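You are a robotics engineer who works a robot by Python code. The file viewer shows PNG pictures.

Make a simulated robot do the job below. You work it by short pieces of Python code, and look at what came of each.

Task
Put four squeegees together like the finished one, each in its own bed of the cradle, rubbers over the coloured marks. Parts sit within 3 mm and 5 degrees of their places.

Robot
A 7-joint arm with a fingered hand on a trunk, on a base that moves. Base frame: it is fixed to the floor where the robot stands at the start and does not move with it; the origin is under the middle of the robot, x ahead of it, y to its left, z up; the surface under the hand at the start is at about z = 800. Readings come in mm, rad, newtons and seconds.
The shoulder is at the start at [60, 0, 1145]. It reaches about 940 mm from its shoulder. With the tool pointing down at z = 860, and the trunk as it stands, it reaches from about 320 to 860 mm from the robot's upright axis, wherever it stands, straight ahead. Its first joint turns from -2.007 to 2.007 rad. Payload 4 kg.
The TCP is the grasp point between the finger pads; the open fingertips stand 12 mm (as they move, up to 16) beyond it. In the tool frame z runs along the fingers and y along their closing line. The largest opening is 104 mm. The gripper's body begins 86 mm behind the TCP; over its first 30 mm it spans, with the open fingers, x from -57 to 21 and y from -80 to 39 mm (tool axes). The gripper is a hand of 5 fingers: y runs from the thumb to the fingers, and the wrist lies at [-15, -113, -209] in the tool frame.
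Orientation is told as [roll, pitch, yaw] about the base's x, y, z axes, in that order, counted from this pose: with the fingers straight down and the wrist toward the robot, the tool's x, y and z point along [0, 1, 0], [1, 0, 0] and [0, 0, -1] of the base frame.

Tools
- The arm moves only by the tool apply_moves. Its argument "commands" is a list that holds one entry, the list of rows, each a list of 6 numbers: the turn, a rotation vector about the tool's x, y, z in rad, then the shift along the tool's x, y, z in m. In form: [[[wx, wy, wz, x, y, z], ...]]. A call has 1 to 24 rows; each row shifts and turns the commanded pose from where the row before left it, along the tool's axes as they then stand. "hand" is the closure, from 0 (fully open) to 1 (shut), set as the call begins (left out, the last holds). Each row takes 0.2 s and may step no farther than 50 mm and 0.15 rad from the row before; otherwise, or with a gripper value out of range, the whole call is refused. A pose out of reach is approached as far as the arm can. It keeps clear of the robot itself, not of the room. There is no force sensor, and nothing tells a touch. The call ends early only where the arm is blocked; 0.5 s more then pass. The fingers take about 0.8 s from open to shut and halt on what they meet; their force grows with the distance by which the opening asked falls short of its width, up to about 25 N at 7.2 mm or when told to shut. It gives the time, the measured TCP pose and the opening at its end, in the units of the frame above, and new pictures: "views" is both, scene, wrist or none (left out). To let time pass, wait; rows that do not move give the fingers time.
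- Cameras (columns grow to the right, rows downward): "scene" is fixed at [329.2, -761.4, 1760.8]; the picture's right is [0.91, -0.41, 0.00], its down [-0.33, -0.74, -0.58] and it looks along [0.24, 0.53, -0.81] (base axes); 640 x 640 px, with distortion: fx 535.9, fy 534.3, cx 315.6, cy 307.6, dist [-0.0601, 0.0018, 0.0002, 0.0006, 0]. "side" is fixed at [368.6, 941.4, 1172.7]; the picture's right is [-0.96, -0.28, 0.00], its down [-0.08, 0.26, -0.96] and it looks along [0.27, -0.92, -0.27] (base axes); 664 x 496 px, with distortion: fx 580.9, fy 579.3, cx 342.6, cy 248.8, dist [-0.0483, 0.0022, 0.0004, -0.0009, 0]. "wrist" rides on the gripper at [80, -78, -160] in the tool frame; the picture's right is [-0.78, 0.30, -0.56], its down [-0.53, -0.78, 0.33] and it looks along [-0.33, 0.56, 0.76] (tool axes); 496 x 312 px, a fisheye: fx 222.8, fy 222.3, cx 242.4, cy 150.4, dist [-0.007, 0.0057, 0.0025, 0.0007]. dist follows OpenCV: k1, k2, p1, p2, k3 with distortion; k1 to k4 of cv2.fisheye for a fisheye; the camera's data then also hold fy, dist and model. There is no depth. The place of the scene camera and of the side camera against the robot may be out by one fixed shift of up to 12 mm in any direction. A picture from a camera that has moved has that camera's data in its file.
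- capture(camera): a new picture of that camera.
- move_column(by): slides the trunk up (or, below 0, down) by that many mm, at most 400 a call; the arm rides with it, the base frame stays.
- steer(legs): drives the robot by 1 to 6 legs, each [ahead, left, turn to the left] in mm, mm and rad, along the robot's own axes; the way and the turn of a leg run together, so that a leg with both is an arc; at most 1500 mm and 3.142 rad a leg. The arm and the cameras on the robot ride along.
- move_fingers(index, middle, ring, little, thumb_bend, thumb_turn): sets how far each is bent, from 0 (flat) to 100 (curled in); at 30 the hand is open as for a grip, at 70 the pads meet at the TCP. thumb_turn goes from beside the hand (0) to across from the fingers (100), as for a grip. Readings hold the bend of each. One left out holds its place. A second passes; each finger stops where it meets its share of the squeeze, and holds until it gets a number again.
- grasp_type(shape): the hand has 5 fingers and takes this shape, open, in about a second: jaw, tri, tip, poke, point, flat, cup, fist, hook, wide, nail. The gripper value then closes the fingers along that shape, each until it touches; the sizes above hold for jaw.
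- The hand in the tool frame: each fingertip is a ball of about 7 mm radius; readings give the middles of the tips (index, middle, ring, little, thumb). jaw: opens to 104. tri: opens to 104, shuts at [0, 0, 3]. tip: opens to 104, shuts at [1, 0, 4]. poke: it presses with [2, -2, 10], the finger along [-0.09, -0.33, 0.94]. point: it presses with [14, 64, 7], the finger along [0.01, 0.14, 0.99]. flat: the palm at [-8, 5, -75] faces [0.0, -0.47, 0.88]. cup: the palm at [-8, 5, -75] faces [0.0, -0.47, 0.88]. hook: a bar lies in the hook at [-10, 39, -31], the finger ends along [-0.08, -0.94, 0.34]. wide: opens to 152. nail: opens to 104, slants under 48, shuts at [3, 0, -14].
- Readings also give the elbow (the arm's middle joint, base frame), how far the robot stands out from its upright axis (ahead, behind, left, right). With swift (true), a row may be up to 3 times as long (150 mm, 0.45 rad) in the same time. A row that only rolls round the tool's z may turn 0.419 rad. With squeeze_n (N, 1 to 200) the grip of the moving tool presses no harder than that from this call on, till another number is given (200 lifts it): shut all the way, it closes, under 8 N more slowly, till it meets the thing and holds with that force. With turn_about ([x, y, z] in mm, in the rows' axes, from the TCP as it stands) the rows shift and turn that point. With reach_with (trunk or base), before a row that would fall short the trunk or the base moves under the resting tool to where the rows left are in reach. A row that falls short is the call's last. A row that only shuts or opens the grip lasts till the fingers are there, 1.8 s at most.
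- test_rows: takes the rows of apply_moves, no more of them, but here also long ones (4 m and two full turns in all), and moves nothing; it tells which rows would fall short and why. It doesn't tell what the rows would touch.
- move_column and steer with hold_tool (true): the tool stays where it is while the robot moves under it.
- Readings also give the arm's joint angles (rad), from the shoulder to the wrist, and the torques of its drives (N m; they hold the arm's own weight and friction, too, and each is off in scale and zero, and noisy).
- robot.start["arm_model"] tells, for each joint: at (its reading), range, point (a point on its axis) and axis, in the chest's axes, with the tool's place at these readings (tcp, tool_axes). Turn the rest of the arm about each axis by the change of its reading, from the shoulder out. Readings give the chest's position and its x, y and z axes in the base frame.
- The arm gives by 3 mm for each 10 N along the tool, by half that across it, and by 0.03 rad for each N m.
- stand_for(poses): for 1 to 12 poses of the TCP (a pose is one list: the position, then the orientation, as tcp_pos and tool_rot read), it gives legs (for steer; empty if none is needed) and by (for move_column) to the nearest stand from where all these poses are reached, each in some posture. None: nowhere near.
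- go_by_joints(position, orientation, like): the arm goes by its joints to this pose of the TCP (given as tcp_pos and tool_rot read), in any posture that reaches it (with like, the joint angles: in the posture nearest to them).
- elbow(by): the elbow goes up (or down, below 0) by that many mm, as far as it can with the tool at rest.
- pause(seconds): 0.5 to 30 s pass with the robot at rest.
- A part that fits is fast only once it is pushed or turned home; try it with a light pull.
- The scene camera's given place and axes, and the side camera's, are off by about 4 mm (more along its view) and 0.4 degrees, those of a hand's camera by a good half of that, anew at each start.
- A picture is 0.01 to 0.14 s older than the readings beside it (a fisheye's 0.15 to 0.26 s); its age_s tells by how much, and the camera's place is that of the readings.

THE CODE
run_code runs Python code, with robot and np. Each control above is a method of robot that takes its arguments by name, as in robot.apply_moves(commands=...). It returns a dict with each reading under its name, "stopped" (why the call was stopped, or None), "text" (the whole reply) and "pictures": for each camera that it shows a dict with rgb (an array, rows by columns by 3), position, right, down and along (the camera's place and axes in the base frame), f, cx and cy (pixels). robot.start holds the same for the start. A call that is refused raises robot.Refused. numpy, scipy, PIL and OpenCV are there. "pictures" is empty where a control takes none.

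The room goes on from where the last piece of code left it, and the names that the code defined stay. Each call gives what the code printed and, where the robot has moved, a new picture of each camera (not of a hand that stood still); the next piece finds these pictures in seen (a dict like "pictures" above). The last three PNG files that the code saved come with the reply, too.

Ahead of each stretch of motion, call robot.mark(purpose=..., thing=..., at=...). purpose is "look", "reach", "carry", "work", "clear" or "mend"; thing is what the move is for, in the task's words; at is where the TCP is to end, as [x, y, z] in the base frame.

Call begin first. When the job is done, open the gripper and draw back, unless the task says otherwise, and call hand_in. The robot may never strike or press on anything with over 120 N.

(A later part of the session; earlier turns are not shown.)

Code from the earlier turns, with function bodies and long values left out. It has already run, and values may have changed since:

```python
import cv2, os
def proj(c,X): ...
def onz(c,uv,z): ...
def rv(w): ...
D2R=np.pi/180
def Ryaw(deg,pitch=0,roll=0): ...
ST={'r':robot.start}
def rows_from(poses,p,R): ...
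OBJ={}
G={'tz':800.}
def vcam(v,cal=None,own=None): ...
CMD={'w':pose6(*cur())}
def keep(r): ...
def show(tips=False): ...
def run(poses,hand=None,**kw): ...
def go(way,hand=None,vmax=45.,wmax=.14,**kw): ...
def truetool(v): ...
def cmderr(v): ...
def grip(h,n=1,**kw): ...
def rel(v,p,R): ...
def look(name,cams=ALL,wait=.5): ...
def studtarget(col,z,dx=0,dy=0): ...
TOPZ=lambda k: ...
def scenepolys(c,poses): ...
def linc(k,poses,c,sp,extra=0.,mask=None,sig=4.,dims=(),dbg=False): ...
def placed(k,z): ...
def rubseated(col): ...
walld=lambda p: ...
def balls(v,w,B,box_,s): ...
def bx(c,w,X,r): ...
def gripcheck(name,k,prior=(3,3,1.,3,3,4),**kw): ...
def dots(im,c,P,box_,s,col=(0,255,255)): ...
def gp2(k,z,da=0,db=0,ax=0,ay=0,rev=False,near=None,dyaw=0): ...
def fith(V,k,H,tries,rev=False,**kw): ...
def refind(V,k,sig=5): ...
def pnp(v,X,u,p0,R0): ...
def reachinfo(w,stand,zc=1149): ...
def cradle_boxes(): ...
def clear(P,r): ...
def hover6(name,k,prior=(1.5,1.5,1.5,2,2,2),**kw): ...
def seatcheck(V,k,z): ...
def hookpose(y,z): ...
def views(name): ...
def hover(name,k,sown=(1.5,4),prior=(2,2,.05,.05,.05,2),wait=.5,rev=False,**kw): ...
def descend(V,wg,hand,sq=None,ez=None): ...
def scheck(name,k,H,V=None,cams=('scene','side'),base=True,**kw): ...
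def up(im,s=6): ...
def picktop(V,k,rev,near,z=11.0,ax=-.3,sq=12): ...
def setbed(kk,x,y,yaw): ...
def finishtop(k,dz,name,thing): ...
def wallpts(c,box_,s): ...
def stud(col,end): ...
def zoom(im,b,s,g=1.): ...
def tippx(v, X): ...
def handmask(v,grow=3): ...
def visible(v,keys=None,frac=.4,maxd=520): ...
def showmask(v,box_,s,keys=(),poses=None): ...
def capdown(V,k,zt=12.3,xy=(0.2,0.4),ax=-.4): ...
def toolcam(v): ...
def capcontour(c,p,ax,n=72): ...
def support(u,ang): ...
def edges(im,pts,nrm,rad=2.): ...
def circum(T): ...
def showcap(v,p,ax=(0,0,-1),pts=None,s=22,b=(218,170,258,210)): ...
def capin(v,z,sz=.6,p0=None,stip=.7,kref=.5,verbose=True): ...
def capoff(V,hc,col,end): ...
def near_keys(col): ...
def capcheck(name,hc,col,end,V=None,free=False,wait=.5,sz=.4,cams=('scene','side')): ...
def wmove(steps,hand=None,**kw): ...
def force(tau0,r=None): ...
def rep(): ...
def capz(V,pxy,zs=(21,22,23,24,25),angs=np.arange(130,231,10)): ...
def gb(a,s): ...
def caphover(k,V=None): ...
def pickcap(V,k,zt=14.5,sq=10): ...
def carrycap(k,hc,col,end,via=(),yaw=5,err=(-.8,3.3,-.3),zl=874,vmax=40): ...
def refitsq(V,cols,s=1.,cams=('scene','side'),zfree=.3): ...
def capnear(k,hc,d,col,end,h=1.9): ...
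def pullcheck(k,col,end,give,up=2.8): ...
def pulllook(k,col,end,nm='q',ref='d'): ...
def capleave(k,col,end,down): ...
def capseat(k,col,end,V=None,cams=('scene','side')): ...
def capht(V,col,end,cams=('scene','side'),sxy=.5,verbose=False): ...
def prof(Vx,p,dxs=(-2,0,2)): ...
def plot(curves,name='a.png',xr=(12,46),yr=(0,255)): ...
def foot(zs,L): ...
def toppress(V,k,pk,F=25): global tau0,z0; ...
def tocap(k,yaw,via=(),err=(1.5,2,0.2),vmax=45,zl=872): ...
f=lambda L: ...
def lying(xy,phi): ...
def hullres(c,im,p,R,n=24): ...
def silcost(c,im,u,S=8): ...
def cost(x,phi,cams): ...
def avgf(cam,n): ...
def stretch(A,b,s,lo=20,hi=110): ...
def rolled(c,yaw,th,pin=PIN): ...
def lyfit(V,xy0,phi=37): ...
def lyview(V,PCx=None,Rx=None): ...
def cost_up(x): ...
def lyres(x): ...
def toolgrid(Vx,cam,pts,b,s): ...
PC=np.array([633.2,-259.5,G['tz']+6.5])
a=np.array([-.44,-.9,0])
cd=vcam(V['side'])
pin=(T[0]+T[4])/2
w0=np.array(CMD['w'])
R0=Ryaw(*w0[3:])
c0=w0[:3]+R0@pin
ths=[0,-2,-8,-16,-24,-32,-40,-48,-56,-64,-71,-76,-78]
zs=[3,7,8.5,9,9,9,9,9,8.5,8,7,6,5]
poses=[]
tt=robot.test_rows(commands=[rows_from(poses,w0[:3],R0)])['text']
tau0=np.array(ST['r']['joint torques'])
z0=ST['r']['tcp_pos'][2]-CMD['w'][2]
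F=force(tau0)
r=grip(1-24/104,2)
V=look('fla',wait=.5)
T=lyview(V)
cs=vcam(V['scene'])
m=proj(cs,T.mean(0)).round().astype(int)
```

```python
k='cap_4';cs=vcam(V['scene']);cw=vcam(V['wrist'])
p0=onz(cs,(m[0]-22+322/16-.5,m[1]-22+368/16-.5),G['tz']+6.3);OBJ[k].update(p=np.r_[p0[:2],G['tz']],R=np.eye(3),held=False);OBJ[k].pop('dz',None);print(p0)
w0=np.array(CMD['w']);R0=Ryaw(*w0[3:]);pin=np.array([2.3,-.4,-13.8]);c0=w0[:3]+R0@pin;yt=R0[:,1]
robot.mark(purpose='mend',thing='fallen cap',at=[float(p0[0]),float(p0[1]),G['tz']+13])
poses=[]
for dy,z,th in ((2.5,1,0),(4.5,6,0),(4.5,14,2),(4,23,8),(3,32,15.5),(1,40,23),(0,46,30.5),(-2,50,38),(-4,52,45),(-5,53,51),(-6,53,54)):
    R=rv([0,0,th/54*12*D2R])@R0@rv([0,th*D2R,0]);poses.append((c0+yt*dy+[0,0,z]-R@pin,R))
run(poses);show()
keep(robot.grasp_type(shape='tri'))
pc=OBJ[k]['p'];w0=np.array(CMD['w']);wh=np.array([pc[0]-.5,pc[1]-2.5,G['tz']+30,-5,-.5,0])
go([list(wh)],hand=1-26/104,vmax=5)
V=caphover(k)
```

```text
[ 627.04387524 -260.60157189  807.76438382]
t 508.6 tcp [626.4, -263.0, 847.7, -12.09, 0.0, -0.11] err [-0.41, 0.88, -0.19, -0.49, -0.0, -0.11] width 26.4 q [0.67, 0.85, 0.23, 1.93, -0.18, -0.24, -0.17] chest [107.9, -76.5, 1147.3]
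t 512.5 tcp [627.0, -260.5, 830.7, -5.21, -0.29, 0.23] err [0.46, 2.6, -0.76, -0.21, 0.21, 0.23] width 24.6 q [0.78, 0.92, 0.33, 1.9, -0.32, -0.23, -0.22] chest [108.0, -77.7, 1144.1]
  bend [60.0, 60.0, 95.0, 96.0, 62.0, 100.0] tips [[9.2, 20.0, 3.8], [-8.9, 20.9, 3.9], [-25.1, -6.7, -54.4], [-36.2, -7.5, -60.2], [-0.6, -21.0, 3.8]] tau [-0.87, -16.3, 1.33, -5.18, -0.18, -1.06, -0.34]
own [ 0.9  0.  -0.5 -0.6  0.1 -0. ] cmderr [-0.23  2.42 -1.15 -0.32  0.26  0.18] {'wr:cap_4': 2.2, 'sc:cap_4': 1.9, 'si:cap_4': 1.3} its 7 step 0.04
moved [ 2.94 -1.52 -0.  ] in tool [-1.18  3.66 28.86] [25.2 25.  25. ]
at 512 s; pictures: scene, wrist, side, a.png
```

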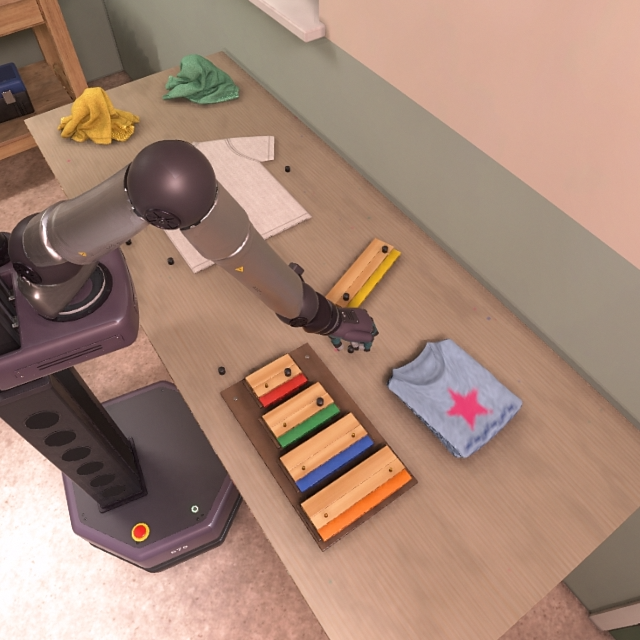

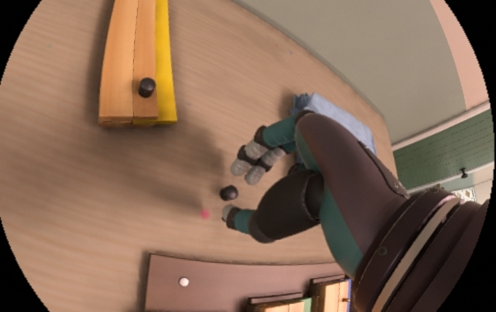

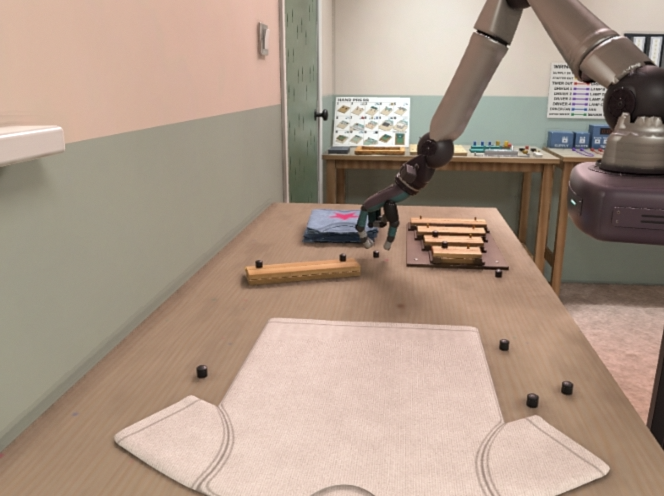

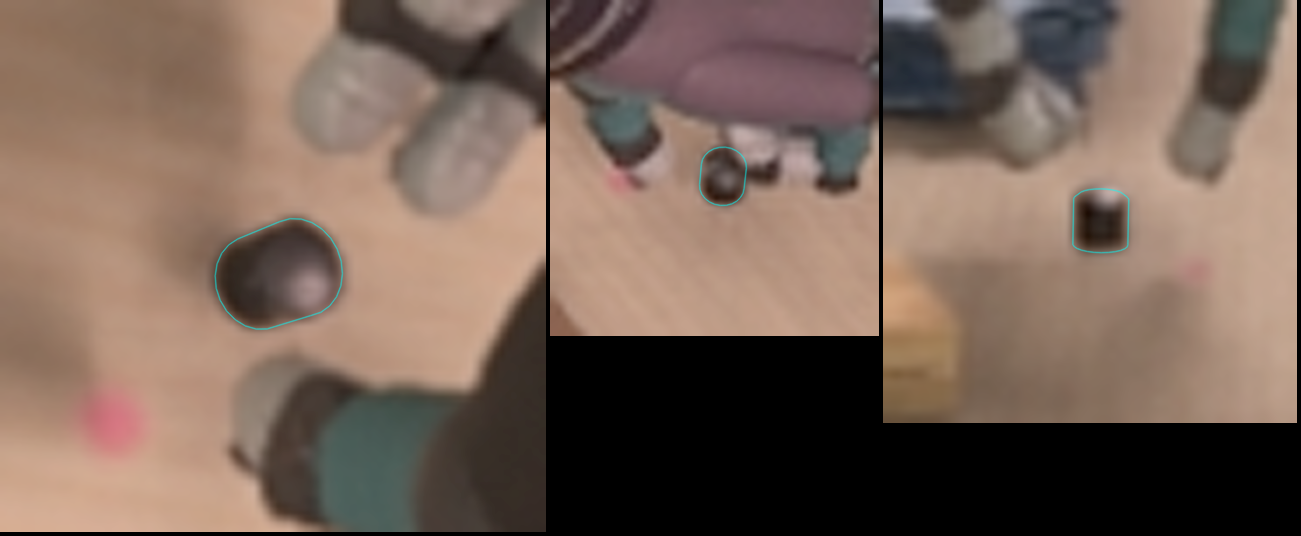

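```python
V=caphover(k,V)
def pickcap(V,k,zt=12.2,sq=8):
    own=V['wrist']['own'].copy();wg=capdown(V,k,zt=zt,xy=(-.2,.6),ax=-.1)
    r=grip(1,squeeze_n=sq);show(True);assert 3<r['gripper_width']<12
    V2=look(k+'g',wait=0);V2['wrist']['own']=own;z=rel(V2['wrist'],OBJ[k]['p'],np.eye(3))[0];print('cap by reading',z.round(2))
    hc=capin(V2['wrist'],.5*z[2]+.5*zt,sz=.6);cv2.imwrite('b.png',showcap(V2['wrist'],hc,s=12,b=(205,160,265,220))[...,::-1]);return V2,hc
V,hc=pickcap(V,k)
assert 10.3<hc[2]<12.9
col,end='b',-1
V,hc,d=carrycap(k,hc,col,end,err=(-2.2,3.0,-.3))
```

```text
t 512.5 tcp [627.0, -260.5, 830.7, -5.21, -0.29, 0.23] err [0.46, 2.6, -0.76, -0.21, 0.21, 0.23] width 24.6 q [0.78, 0.92, 0.33, 1.9, -0.32, -0.23, -0.22] chest [108.0, -77.7, 1144.1]
  bend [60.0, 60.0, 95.0, 96.0, 62.0, 100.0] tips [[9.2, 20.0, 3.8], [-8.9, 20.9, 3.9], [-25.1, -6.7, -54.4], [-36.2, -7.5, -60.2], [-0.6, -21.0, 3.8]] tau [-0.87, -16.3, 1.33, -5.18, -0.18, -1.06, -0.34]
own [ 1.1 -0.3 -0.4 -0.5 -0.2 -0. ] cmderr [-0.09  2.16 -1.04 -0.32  0.24  0.19] {'wr:cap_4': 2.3, 'sc:cap_4': 0.9, 'si:cap_4': 2.1} its 14 step 0.23
moved [ 0.18 -0.31 -0.01] in tool [-1.24  3.7  28.97] [25.3 25.1 25.1]
t 515.2 tcp [630.7, -261.2, 813.8, -5.21, -0.29, 0.23] err [1.04, 3.14, -0.91, -0.21, 0.06, 0.42] width 9.2 q [0.76, 0.96, 0.31, 1.88, -0.32, -0.26, -0.23] chest [108.0, -77.7, 1144.1]
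  bend [69.0, 67.0, 95.0, 96.0, 66.0, 100.0] tips [[9.3, 7.7, 4.4], [-8.2, 10.8, 2.4], [-24.7, -7.3, -56.5], [-35.7, -8.3, -61.4], [0.2, -12.8, 3.5]] tau [-1.04, -16.08, 1.1, -4.94, -0.2, -1.04, -0.34]
cap by reading [-1.26  0.07 12.9 ]
cap in hand [-1.16 -0.41 12.67] tips [-1.08  0.04] 12.9 res [0.1, -0.0, 0.2, -0.2, -0.2, -0.2, 0.1, 0.3, 0.2, -0.0, -0.1, 0.1, 0.2]
t 518.2 tcp [544.3, -444.0, 869.1, 4.47, -0.34, 0.17] err [-1.05, 3.28, -1.46, -0.53, 0.06, 0.07] width 6.9 q [1.64, 1.2, 0.97, 1.64, -0.68, 0.4, -0.7] chest [106.7, -77.8, 1145.0]
  bend [69.0, 68.0, 100.0, 100.0, 67.0, 100.0] tips [[8.7, 8.1, 3.2], [-8.2, 10.8, 2.4], [-25.2, -3.7, -65.1], [-36.0, -5.0, -70.0], [0.0, -11.2, 4.0]] tau [-1.14, -17.13, 5.76, -4.05, 0.09, -0.89, -0.27]
cap in hand [-1.95  0.65 12.58] tips [-1.11  0.91] 12.16 res [0.2, -0.0, 0.1, -0.1, 0.1, 1.2, -0.1, 1.8, 1.6, 0.1, 0.0, 0.0, 0.1]
own [-0.6 -0.2 -1.4 -3.1  7.3 -1.9] cmderr [-1.43  2.92 -2.33 -0.54  0.37 -0.09] {'wr:top_o': 1.9, 'wr:top_b': 2.1, 'wr:top_g': 2.5, 'wr:rub_b': 1.6, 'wr:rub_g': 0.8, 'wr:base_b': 0.4, 'sc:top_b': 1.1, 'sc:base_b': 0.0, 'si:top_b': 2.7, 'si:base_b': 0.0} its 9 step 0.06
top_b (array([ 1.5 , -0.26, 11.05]), array([-0.02,  0.1 , -0.07]))
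base_b (array([ 1.53, -0.8 , -0.  ]), array([ 0.  , -0.  ,  0.09]))
cap over stud tip [ 1.98 -1.27 16.07]
at 518 s; pictures: scene, wrist, side, b.png, a.png
```

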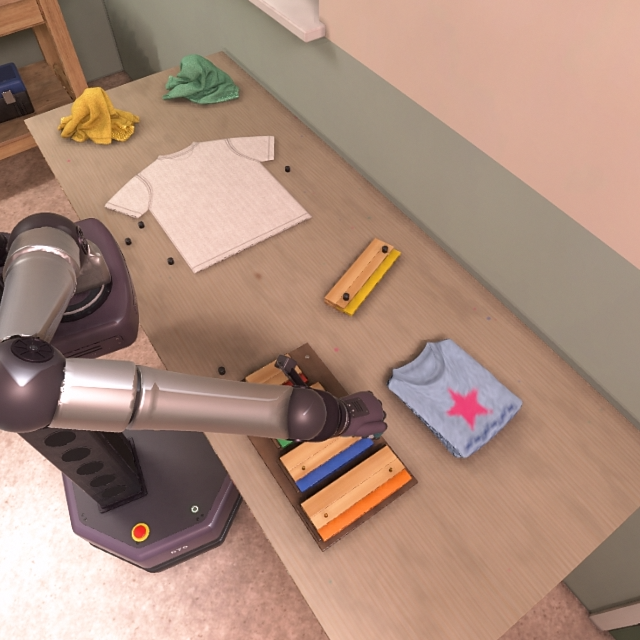

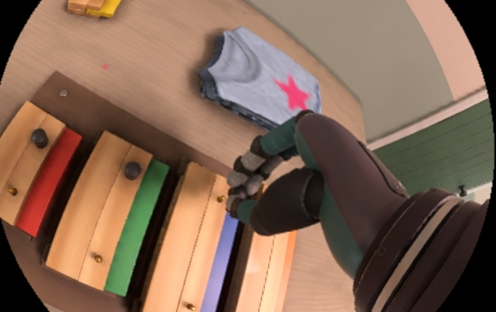

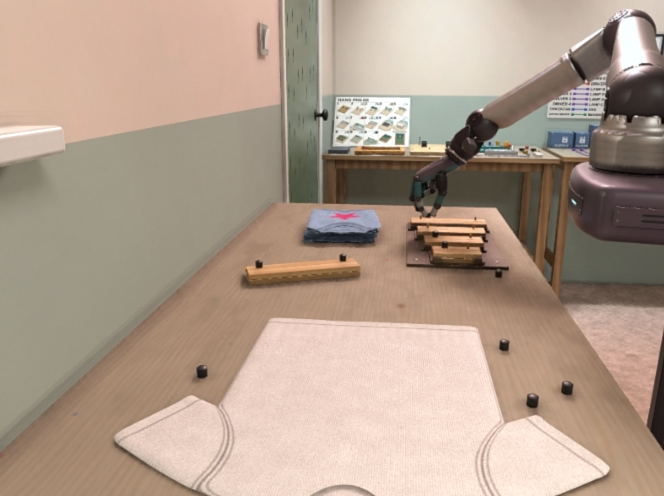

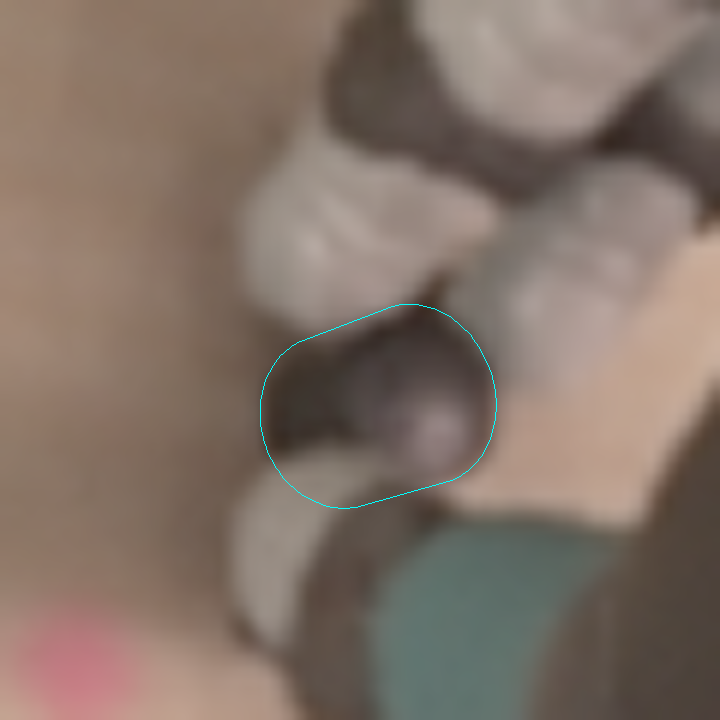

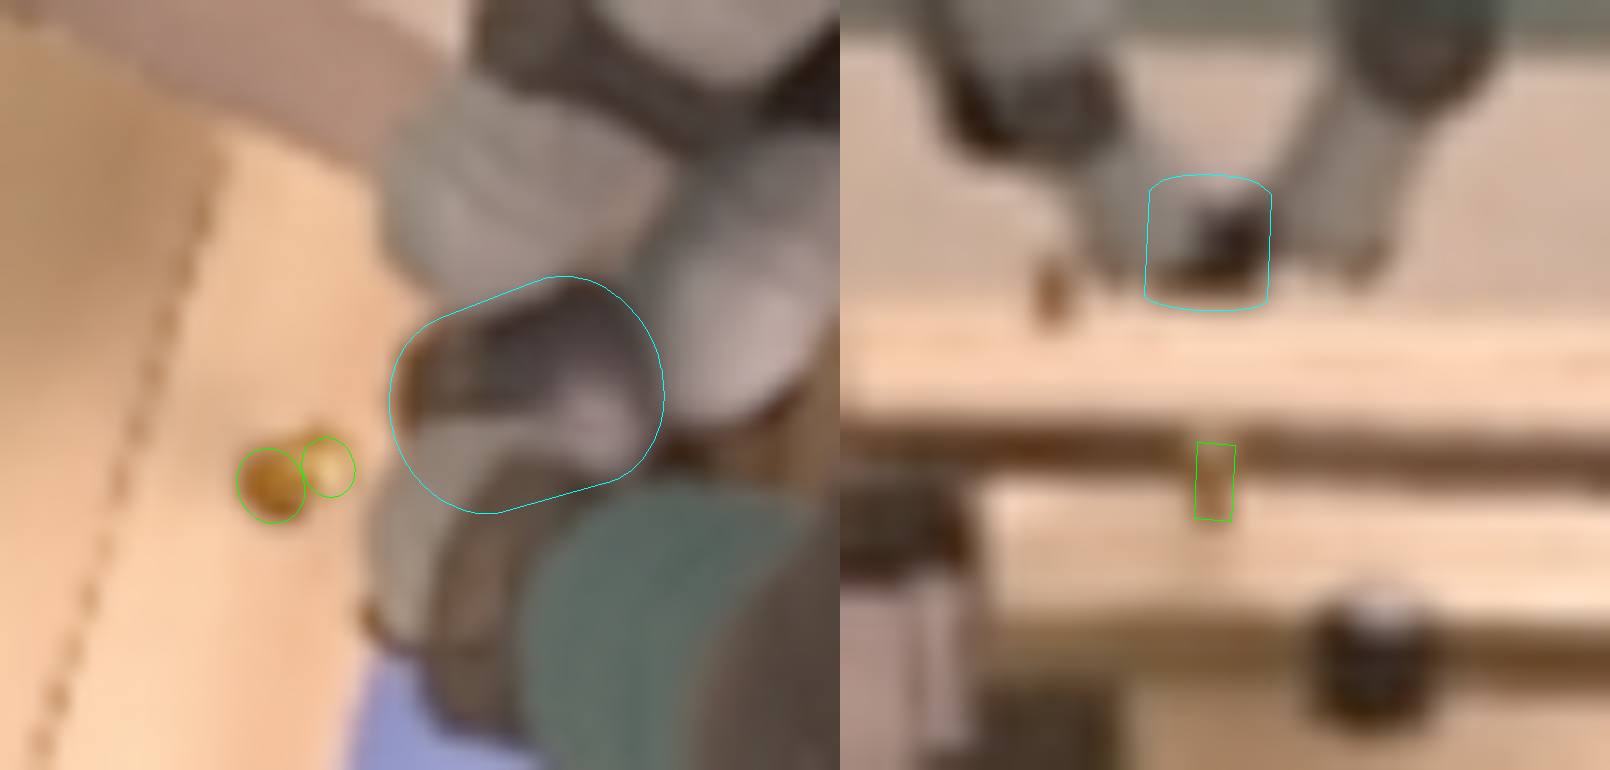

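```python
hc=capin(V['wrist'],12.0,sz=.3);d=capoff(V,hc,col,end);print(d)
V,hc,d=capnear(k,hc,d,col,end)
```

```text
cap in hand [-1.68  0.37 12.  ] tips [-1.11  0.91] 12.16 res [0.1, -0.0, 0.0, -0.1, -0.0, 0.9, -0.3, 1.7, 1.5, 0.0, 0.0, 0.0, 0.2]
[ 1.67254065 -1.01658386 16.65145503]
t 519.9 tcp [542.7, -442.3, 856.0, 4.47, -0.34, 0.17] err [-1.14, 4.07, 0.19, -0.53, 0.06, 0.07] width 7.3 q [1.63, 1.23, 0.95, 1.64, -0.69, 0.38, -0.71] chest [106.7, -77.8, 1145.0]
  bend [69.0, 68.0, 100.0, 100.0, 67.0, 100.0] tips [[8.8, 7.5, 4.1], [-8.2, 10.8, 2.4], [-25.2, -3.7, -65.1], [-36.0, -5.0, -70.0], [-1.3, -12.6, 3.1]] tau [-1.03, -16.92, 5.65, -4.32, 0.08, -0.84, -0.31]
cap in hand [-1.53  0.58 11.91] tips [-1.46  0.07] 12.67 res [0.1, -0.0, 0.1, 0.1, 0.1, -0.0, -0.0, 0.0, 0.0, 1.9, -0.1, -0.0, 0.1]
own [ 0.6  0.3 -1.1 -0.4  4.9 -0.1] cmderr [-1.77  3.53 -1.12 -0.54  0.24 -0.05] {'wr:top_o': 2.0, 'wr:top_b': 3.5, 'wr:top_g': 1.5, 'wr:rub_b': 0.7, 'wr:rub_g': 1.9, 'wr:base_b': 0.9} its 4 step 0.0
cap over stud tip [0.06 0.68 3.19]
at 520 s; pictures: scene, wrist, side, a.png
```

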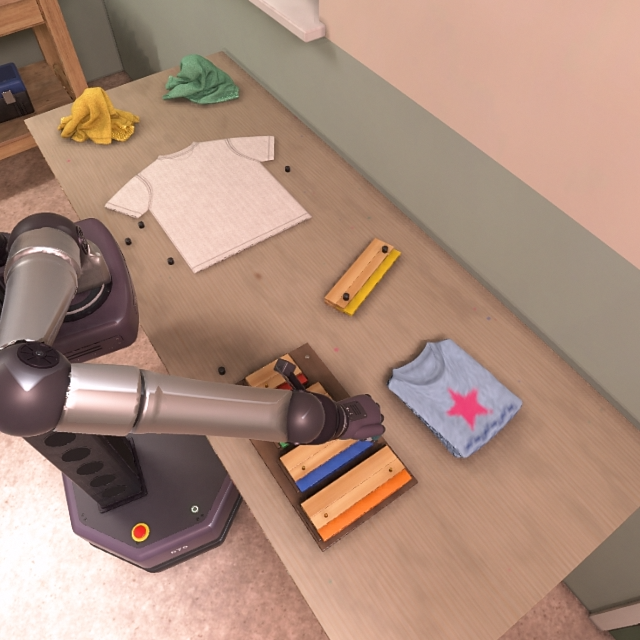

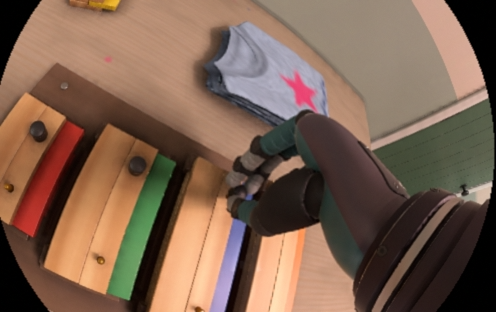

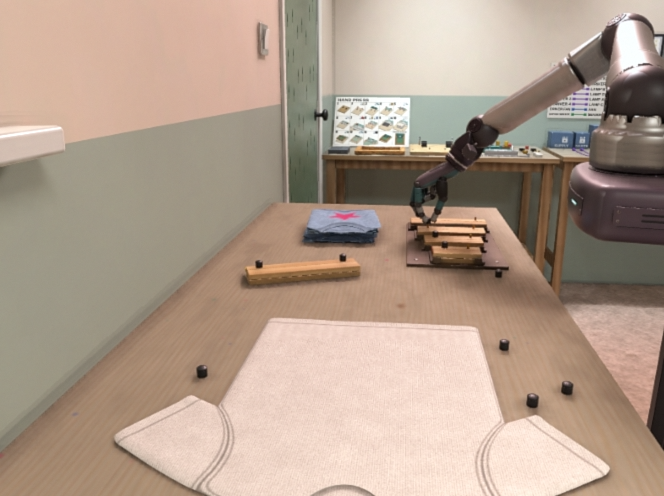

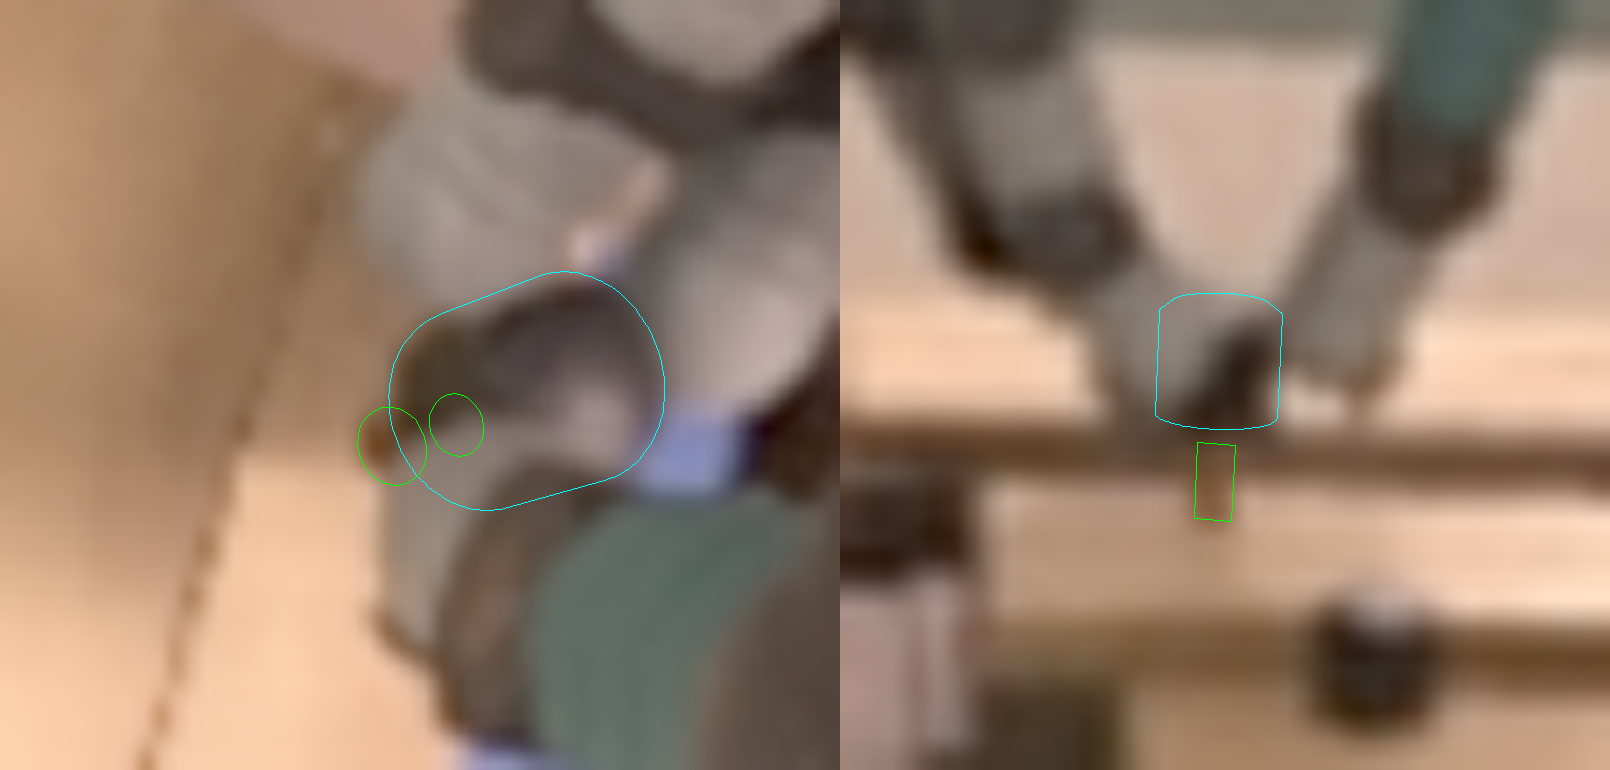

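```python
def capstart(k,hc,d,col,end,depth=4.3):
    global tau0,z0;tau0=np.array(ST['r']['joint torques']);z0=ST['r']['tcp_pos'][2]-CMD['w'][2]
    g=-d[:2]*.8;h=d[2]
    wmove([(*g,-h*.3),(*g,-h*.75),(*g,-h-.9),(*g,-h-2.5),(*g,-h-depth)])
    V,hc2,d2=capcheck(k+'c',hc,col,end,sz=1.0);rep();print('in-hand change',(hc2-hc).round(2));return V,hc2,d2
V,hc2,d=capstart(k,hc,d,col,end)
```

```text
t 521.8 tcp [542.5, -443.1, 847.7, 4.47, -0.34, 0.17] err [-1.3, 3.81, -0.62, -0.53, 0.06, 0.07] width 8.0 q [1.62, 1.24, 0.94, 1.64, -0.7, 0.37, -0.72] chest [106.7, -77.8, 1145.0]
  bend [69.0, 68.0, 100.0, 100.0, 67.0, 100.0] tips [[8.8, 7.5, 4.1], [-8.2, 10.8, 2.4], [-25.2, -3.7, -65.1], [-36.0, -5.0, -70.0], [-0.2, -11.1, 3.3]] tau [-1.14, -16.96, 5.58, -4.12, 0.05, -0.84, -0.3]
cap in hand [-1.48  0.74 11.89] tips [-1.3   0.91] 12.06 res [-0.2, 0.1, 0.1, -0.0, -0.1, 0.0, 0.0, 0.1, -0.0, -0.0, -0.1, 0.0, 0.1]
own [ 1.3 -0.3 -0.7 -3.8  2.6 -2.1] cmderr [-1.35  3.8  -0.53 -0.52  0.2  -0.08] {'wr:top_b': 2.4, 'wr:top_g': 2.5, 'wr:rub_b': 2.6, 'wr:rub_g': 3.0, 'wr:base_b': 0.9} its 4 step 0.0
cap over stud tip [ 0.59  0.46 -3.69]
521.8 z 847.7 give -0.8 F [-0.1 -0.1  0.2] [[8.8, 7.5, 4.1], [-8.2, 10.8, 2.4], [-0.2, -11.1, 3.3]]
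in-hand change [ 0.05  0.16 -0.02]
at 522 s; pictures: scene, wrist, side, a.png
```

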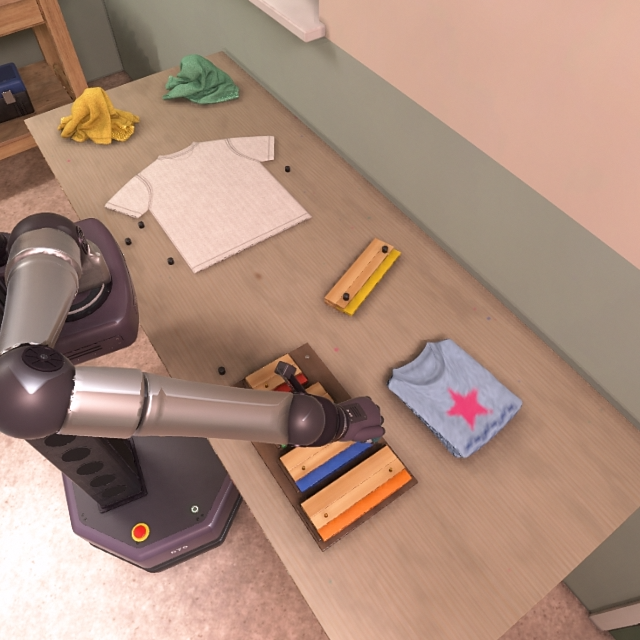

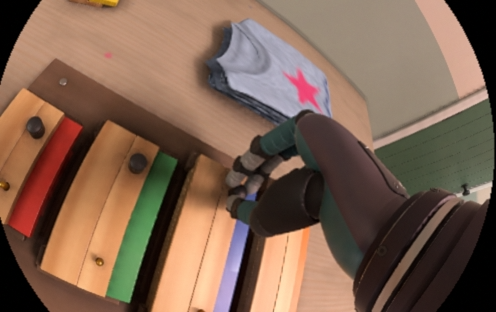

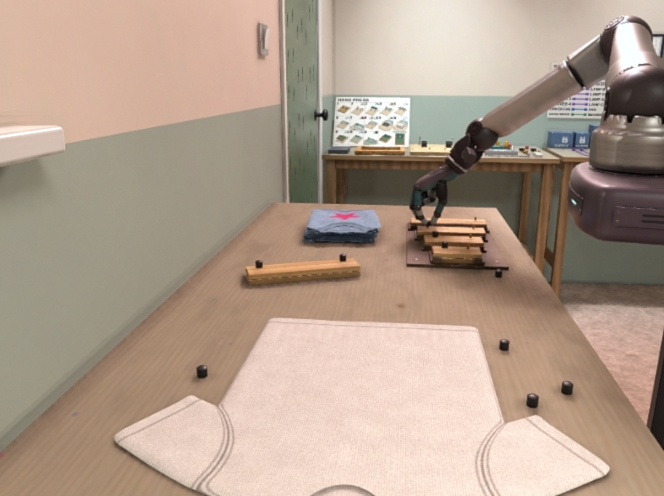

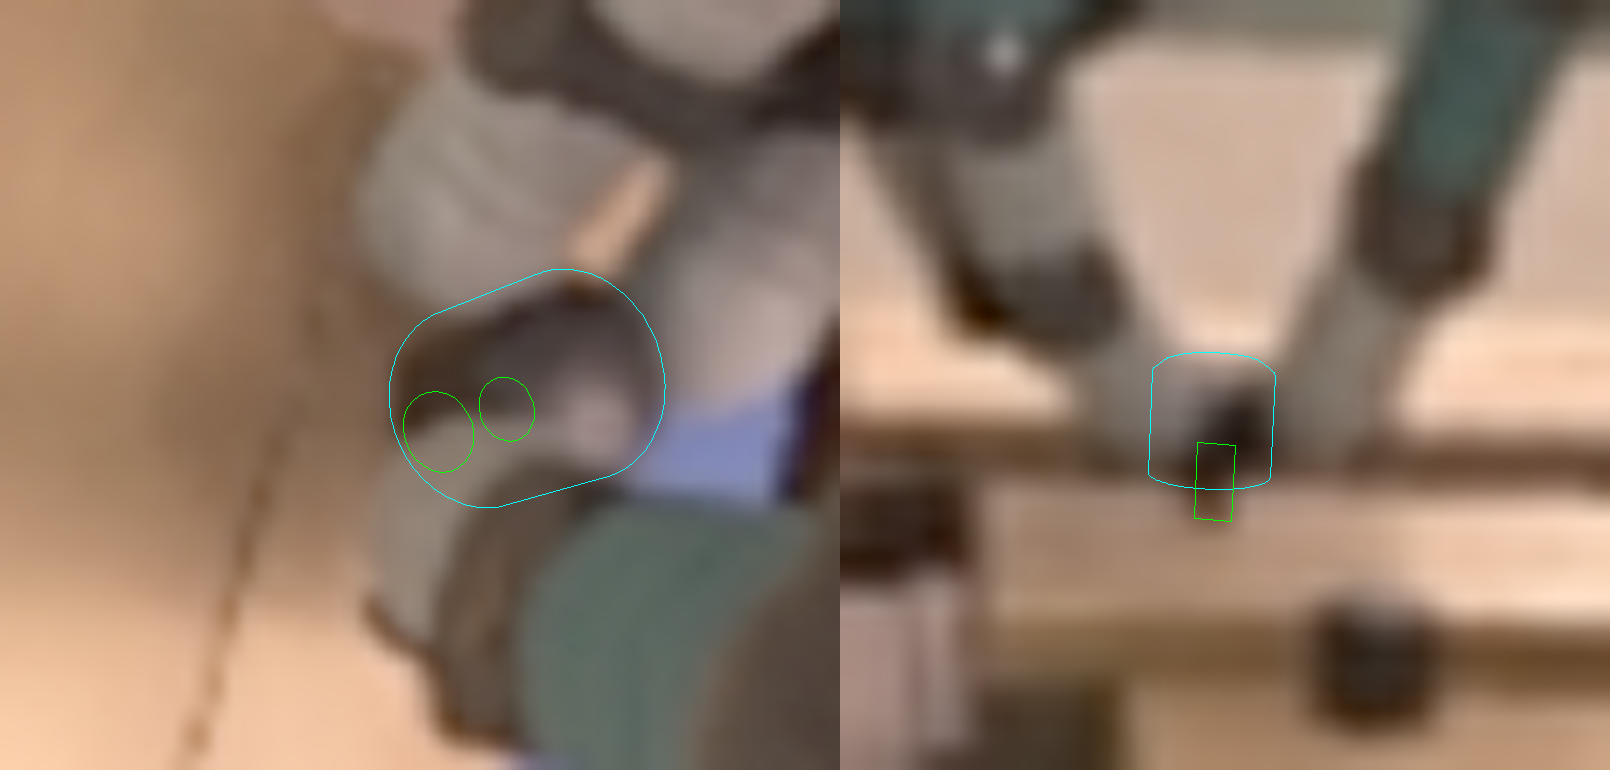

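```python
def cappress(k,hc,d,col,end,extra=8.5):
    robot.mark(purpose='work',thing='cap',at=[float(x) for x in np.array(ST['r']['tcp_pos'])+[0,0,-8.2-d[2]]])
    dz=-(8.2+d[2])-extra;g=-d[:2]*.4
    wmove([(*g,dz*.22),(*g,dz*.5),(*g,dz*.8),(*g,dz)],hand=1,squeeze_n=15);rep()
    V,hc3,d3=capcheck(k+'d',hc,col,end,sz=1.5,wait=0);tz=(truetool(V['wrist'])[0]-stud(col,end))[2];print('tool over plate',tz.round(1),'tips over wood',(tz-V['wrist']['tips'][[0,1,4],2]-7.2-22.35).round(1))
    cv2.imwrite('b.png',cv2.imread('a.png'))
    give=cmderr(V['wrist'])[2]+.7;up=4.2
    wmove([(0,0,give*.55),(0,0,give+up*.3),(0,0,give+up*.75),(0,0,give+up)],hand=1,squeeze_n=8);rep()
    return pulllook(k,col,end)
V,Ps=cappress(k,hc2,d,col,end)
```

```text
522.9 z 840.5 give 5.0 F [-1.3 -1.1 13.9] [[8.6, 6.2, 3.0], [-8.3, 9.8, 2.4], [0.1, -10.4, 2.1]]
t 522.9 tcp [543.6, -443.8, 840.5, 4.35, -0.57, 0.17] err [0.04, 3.3, 5.19, -0.65, -0.17, 0.07] width 8.0 q [1.62, 1.25, 0.93, 1.63, -0.7, 0.35, -0.72] chest [106.3, -77.1, 1145.4]
  bend [71.0, 69.0, 100.0, 100.0, 67.0, 100.0] tips [[8.6, 6.2, 3.0], [-8.3, 9.8, 2.4], [-24.6, -3.9, -65.8], [-36.7, -4.5, -71.3], [0.1, -10.4, 2.1]] tau [-2.55, -12.25, 0.75, -2.3, -0.32, 0.18, -0.36]
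cap in hand [-1.96  1.11  9.92] tips [-1.38  0.83] 11.33 res [0.1, 0.2, -0.2, 0.1, 0.4, 0.4, 0.1, 0.2, -0.0, 0.6, 0.2, 0.1, 0.2]
own [ 0.9 -0.5 -0.1 -3.5  2.5 -1.6] cmderr [-1.06  3.77  6.16 -0.58 -0.08 -0.36] {'wr:top_b': 2.8, 'wr:top_g': 3.3, 'wr:rub_b': 1.5, 'wr:rub_g': 1.3, 'wr:base_b': 1.1} its 4 step 0.0
cap over stud tip [ 1.1  -0.25 -8.03]
tool over plate 33.1 tips over wood [0.6 1.2 1.5]
524.2 z 846.5 give -0.0 F [ 0.9 -0.2 -0.9] [[8.2, 7.9, 3.9], [-8.3, 9.8, 2.4], [0.6, -10.8, 2.6]]
own [ 1.4  0.4 -0.3 -1.3  3.8 -1.5] cmderr [-1.12  3.57 -1.22 -0.59  0.19  0.05] {'wr:top_o': 1.8, 'wr:top_b': 2.1, 'wr:top_g': 2.7, 'wr:rub_g': 1.1, 'sc:top_b': 2.5, 'si:top_b': 2.8} its 6 step 0.04
{'far': [0.04, 0.95, 10.94], 'near': [0.03, 0.41, 10.91], 'rot': [-0.36, 0.01, -0.28]} tool [-0.3  1.5 36.8]
cap in hand [-2.49  1.16 11.54] tips [-0.98  0.74] 11.65 res [0.1, -0.1, -0.1, 0.1, 0.2, 0.1, 0.1, 0.1, -0.3, 0.4, -0.2, -0.1, -0.0]
at 525 s; pictures: scene, wrist, side, b.png, a.png
```

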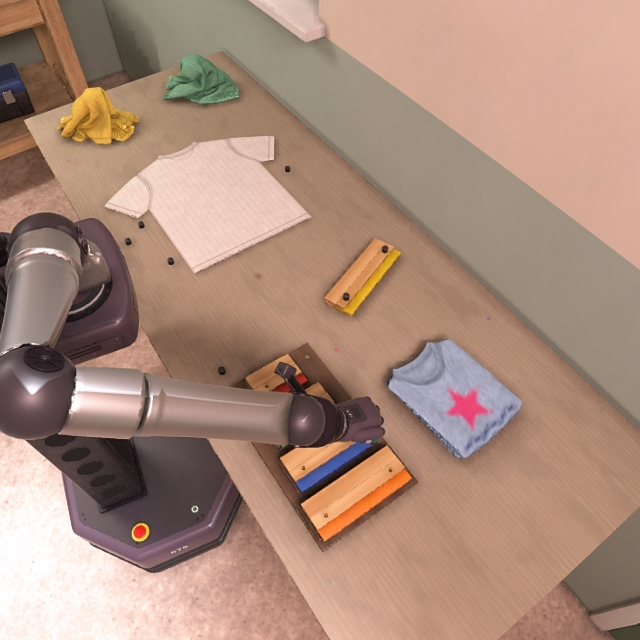

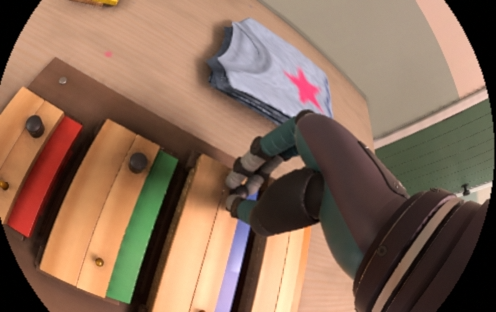

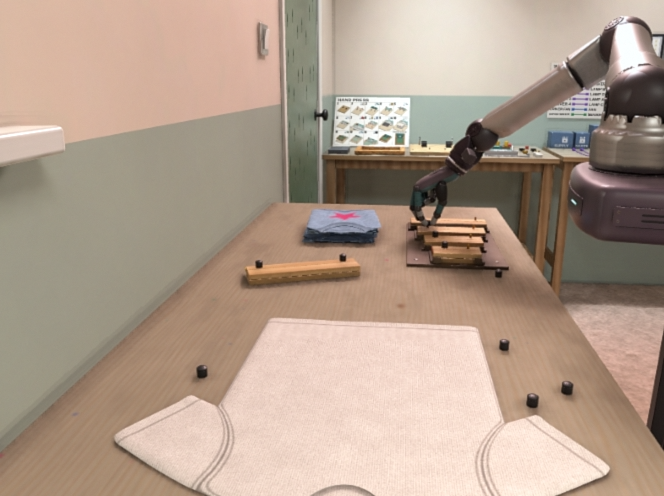

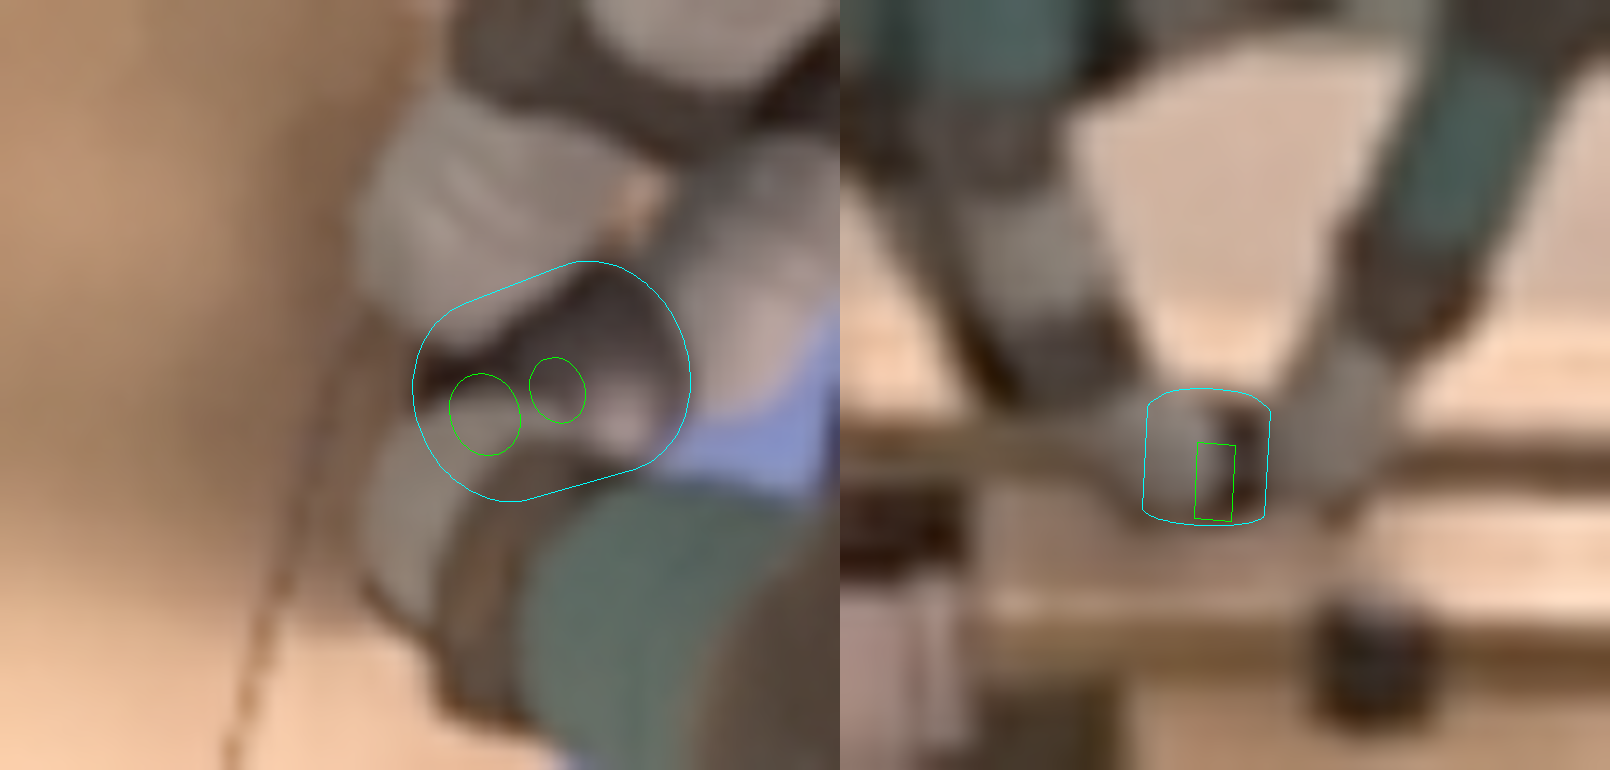

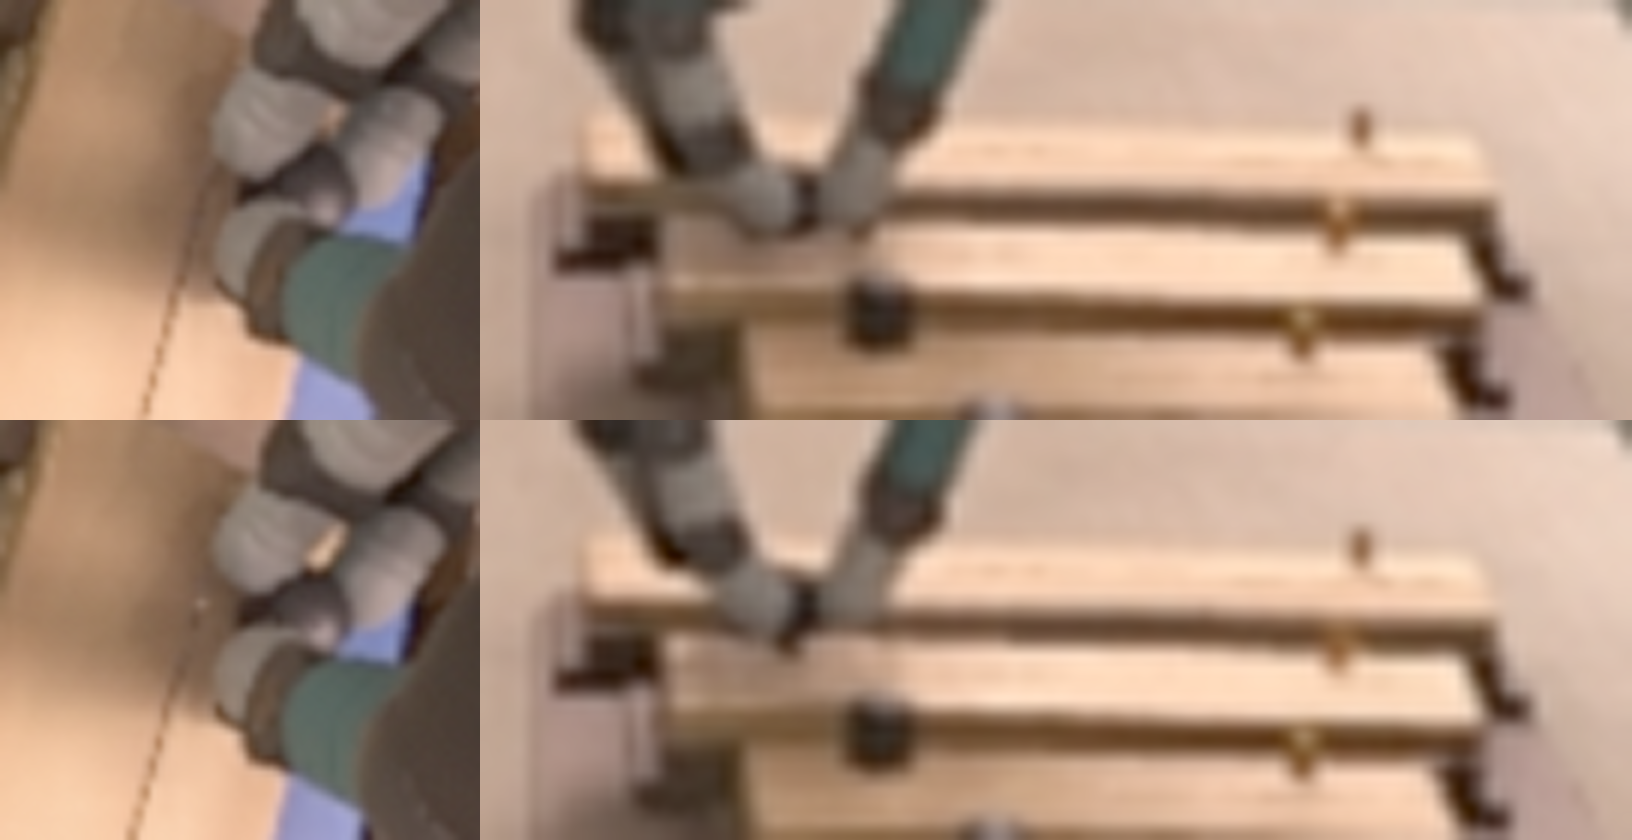

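```python
hc=capin(V['wrist'],11.0,sz=.5);d=capoff(V,hc,col,end);print(d)
robot.mark(purpose='mend',thing='cap',at=[float(x) for x in np.array(ST['r']['tcp_pos'])+[0,0,1.5-d[2]]])
wmove([(0,0,-d[2]*.45),(0,0,-d[2]*.9+.5),(0,0,-d[2]+1.8)])
V,hc,d=capcheck(k+'b2',hc,col,end)
```

```text
cap in hand [-2.06  0.77 10.72] tips [-0.98  0.74] 11.65 res [0.0, -0.1, -0.1, 0.0, 0.2, 0.1, 0.1, 0.1, -0.3, 0.3, -0.2, -0.2, -0.1]
[ 0.64967477 -0.50072574 -5.16768353]
t 526.1 tcp [543.2, -443.9, 852.3, 4.47, -0.4, 0.29] err [-0.36, 3.2, -1.03, -0.53, -0.0, 0.19] width 6.6 q [1.62, 1.23, 0.95, 1.64, -0.69, 0.37, -0.72] chest [108.1, -77.1, 1144.1]
  bend [70.0, 69.0, 100.0, 100.0, 67.0, 100.0] tips [[8.2, 7.9, 3.9], [-8.3, 9.8, 2.4], [-24.6, -3.9, -65.8], [-36.7, -4.5, -71.3], [0.6, -10.8, 2.6]] tau [-1.09, -16.94, 5.74, -4.37, 0.07, -0.85, -0.32]
cap in hand [-2.11  0.5  10.57] tips [-0.98  0.74] 11.65 res [0.1, 0.0, -0.1, 0.1, 0.3, -0.0, 0.1, 0.1, -0.0, 2.0, 1.6, -0.1, -0.3]
own [ 0.2  0.1 -0.6 -2.5  5.1 -1.4] cmderr [-1.16  3.4  -1.93 -0.54  0.28  0.02] {'wr:top_o': 2.6, 'wr:top_b': 4.8, 'wr:top_g': 1.6, 'wr:rub_b': 1.6, 'wr:rub_g': 1.0, 'wr:base_b': 4.2} its 3 step 0.06
cap over stud tip [ 0.33 -0.75  1.24]
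at 526 s; pictures: scene, wrist, side, a.png
```

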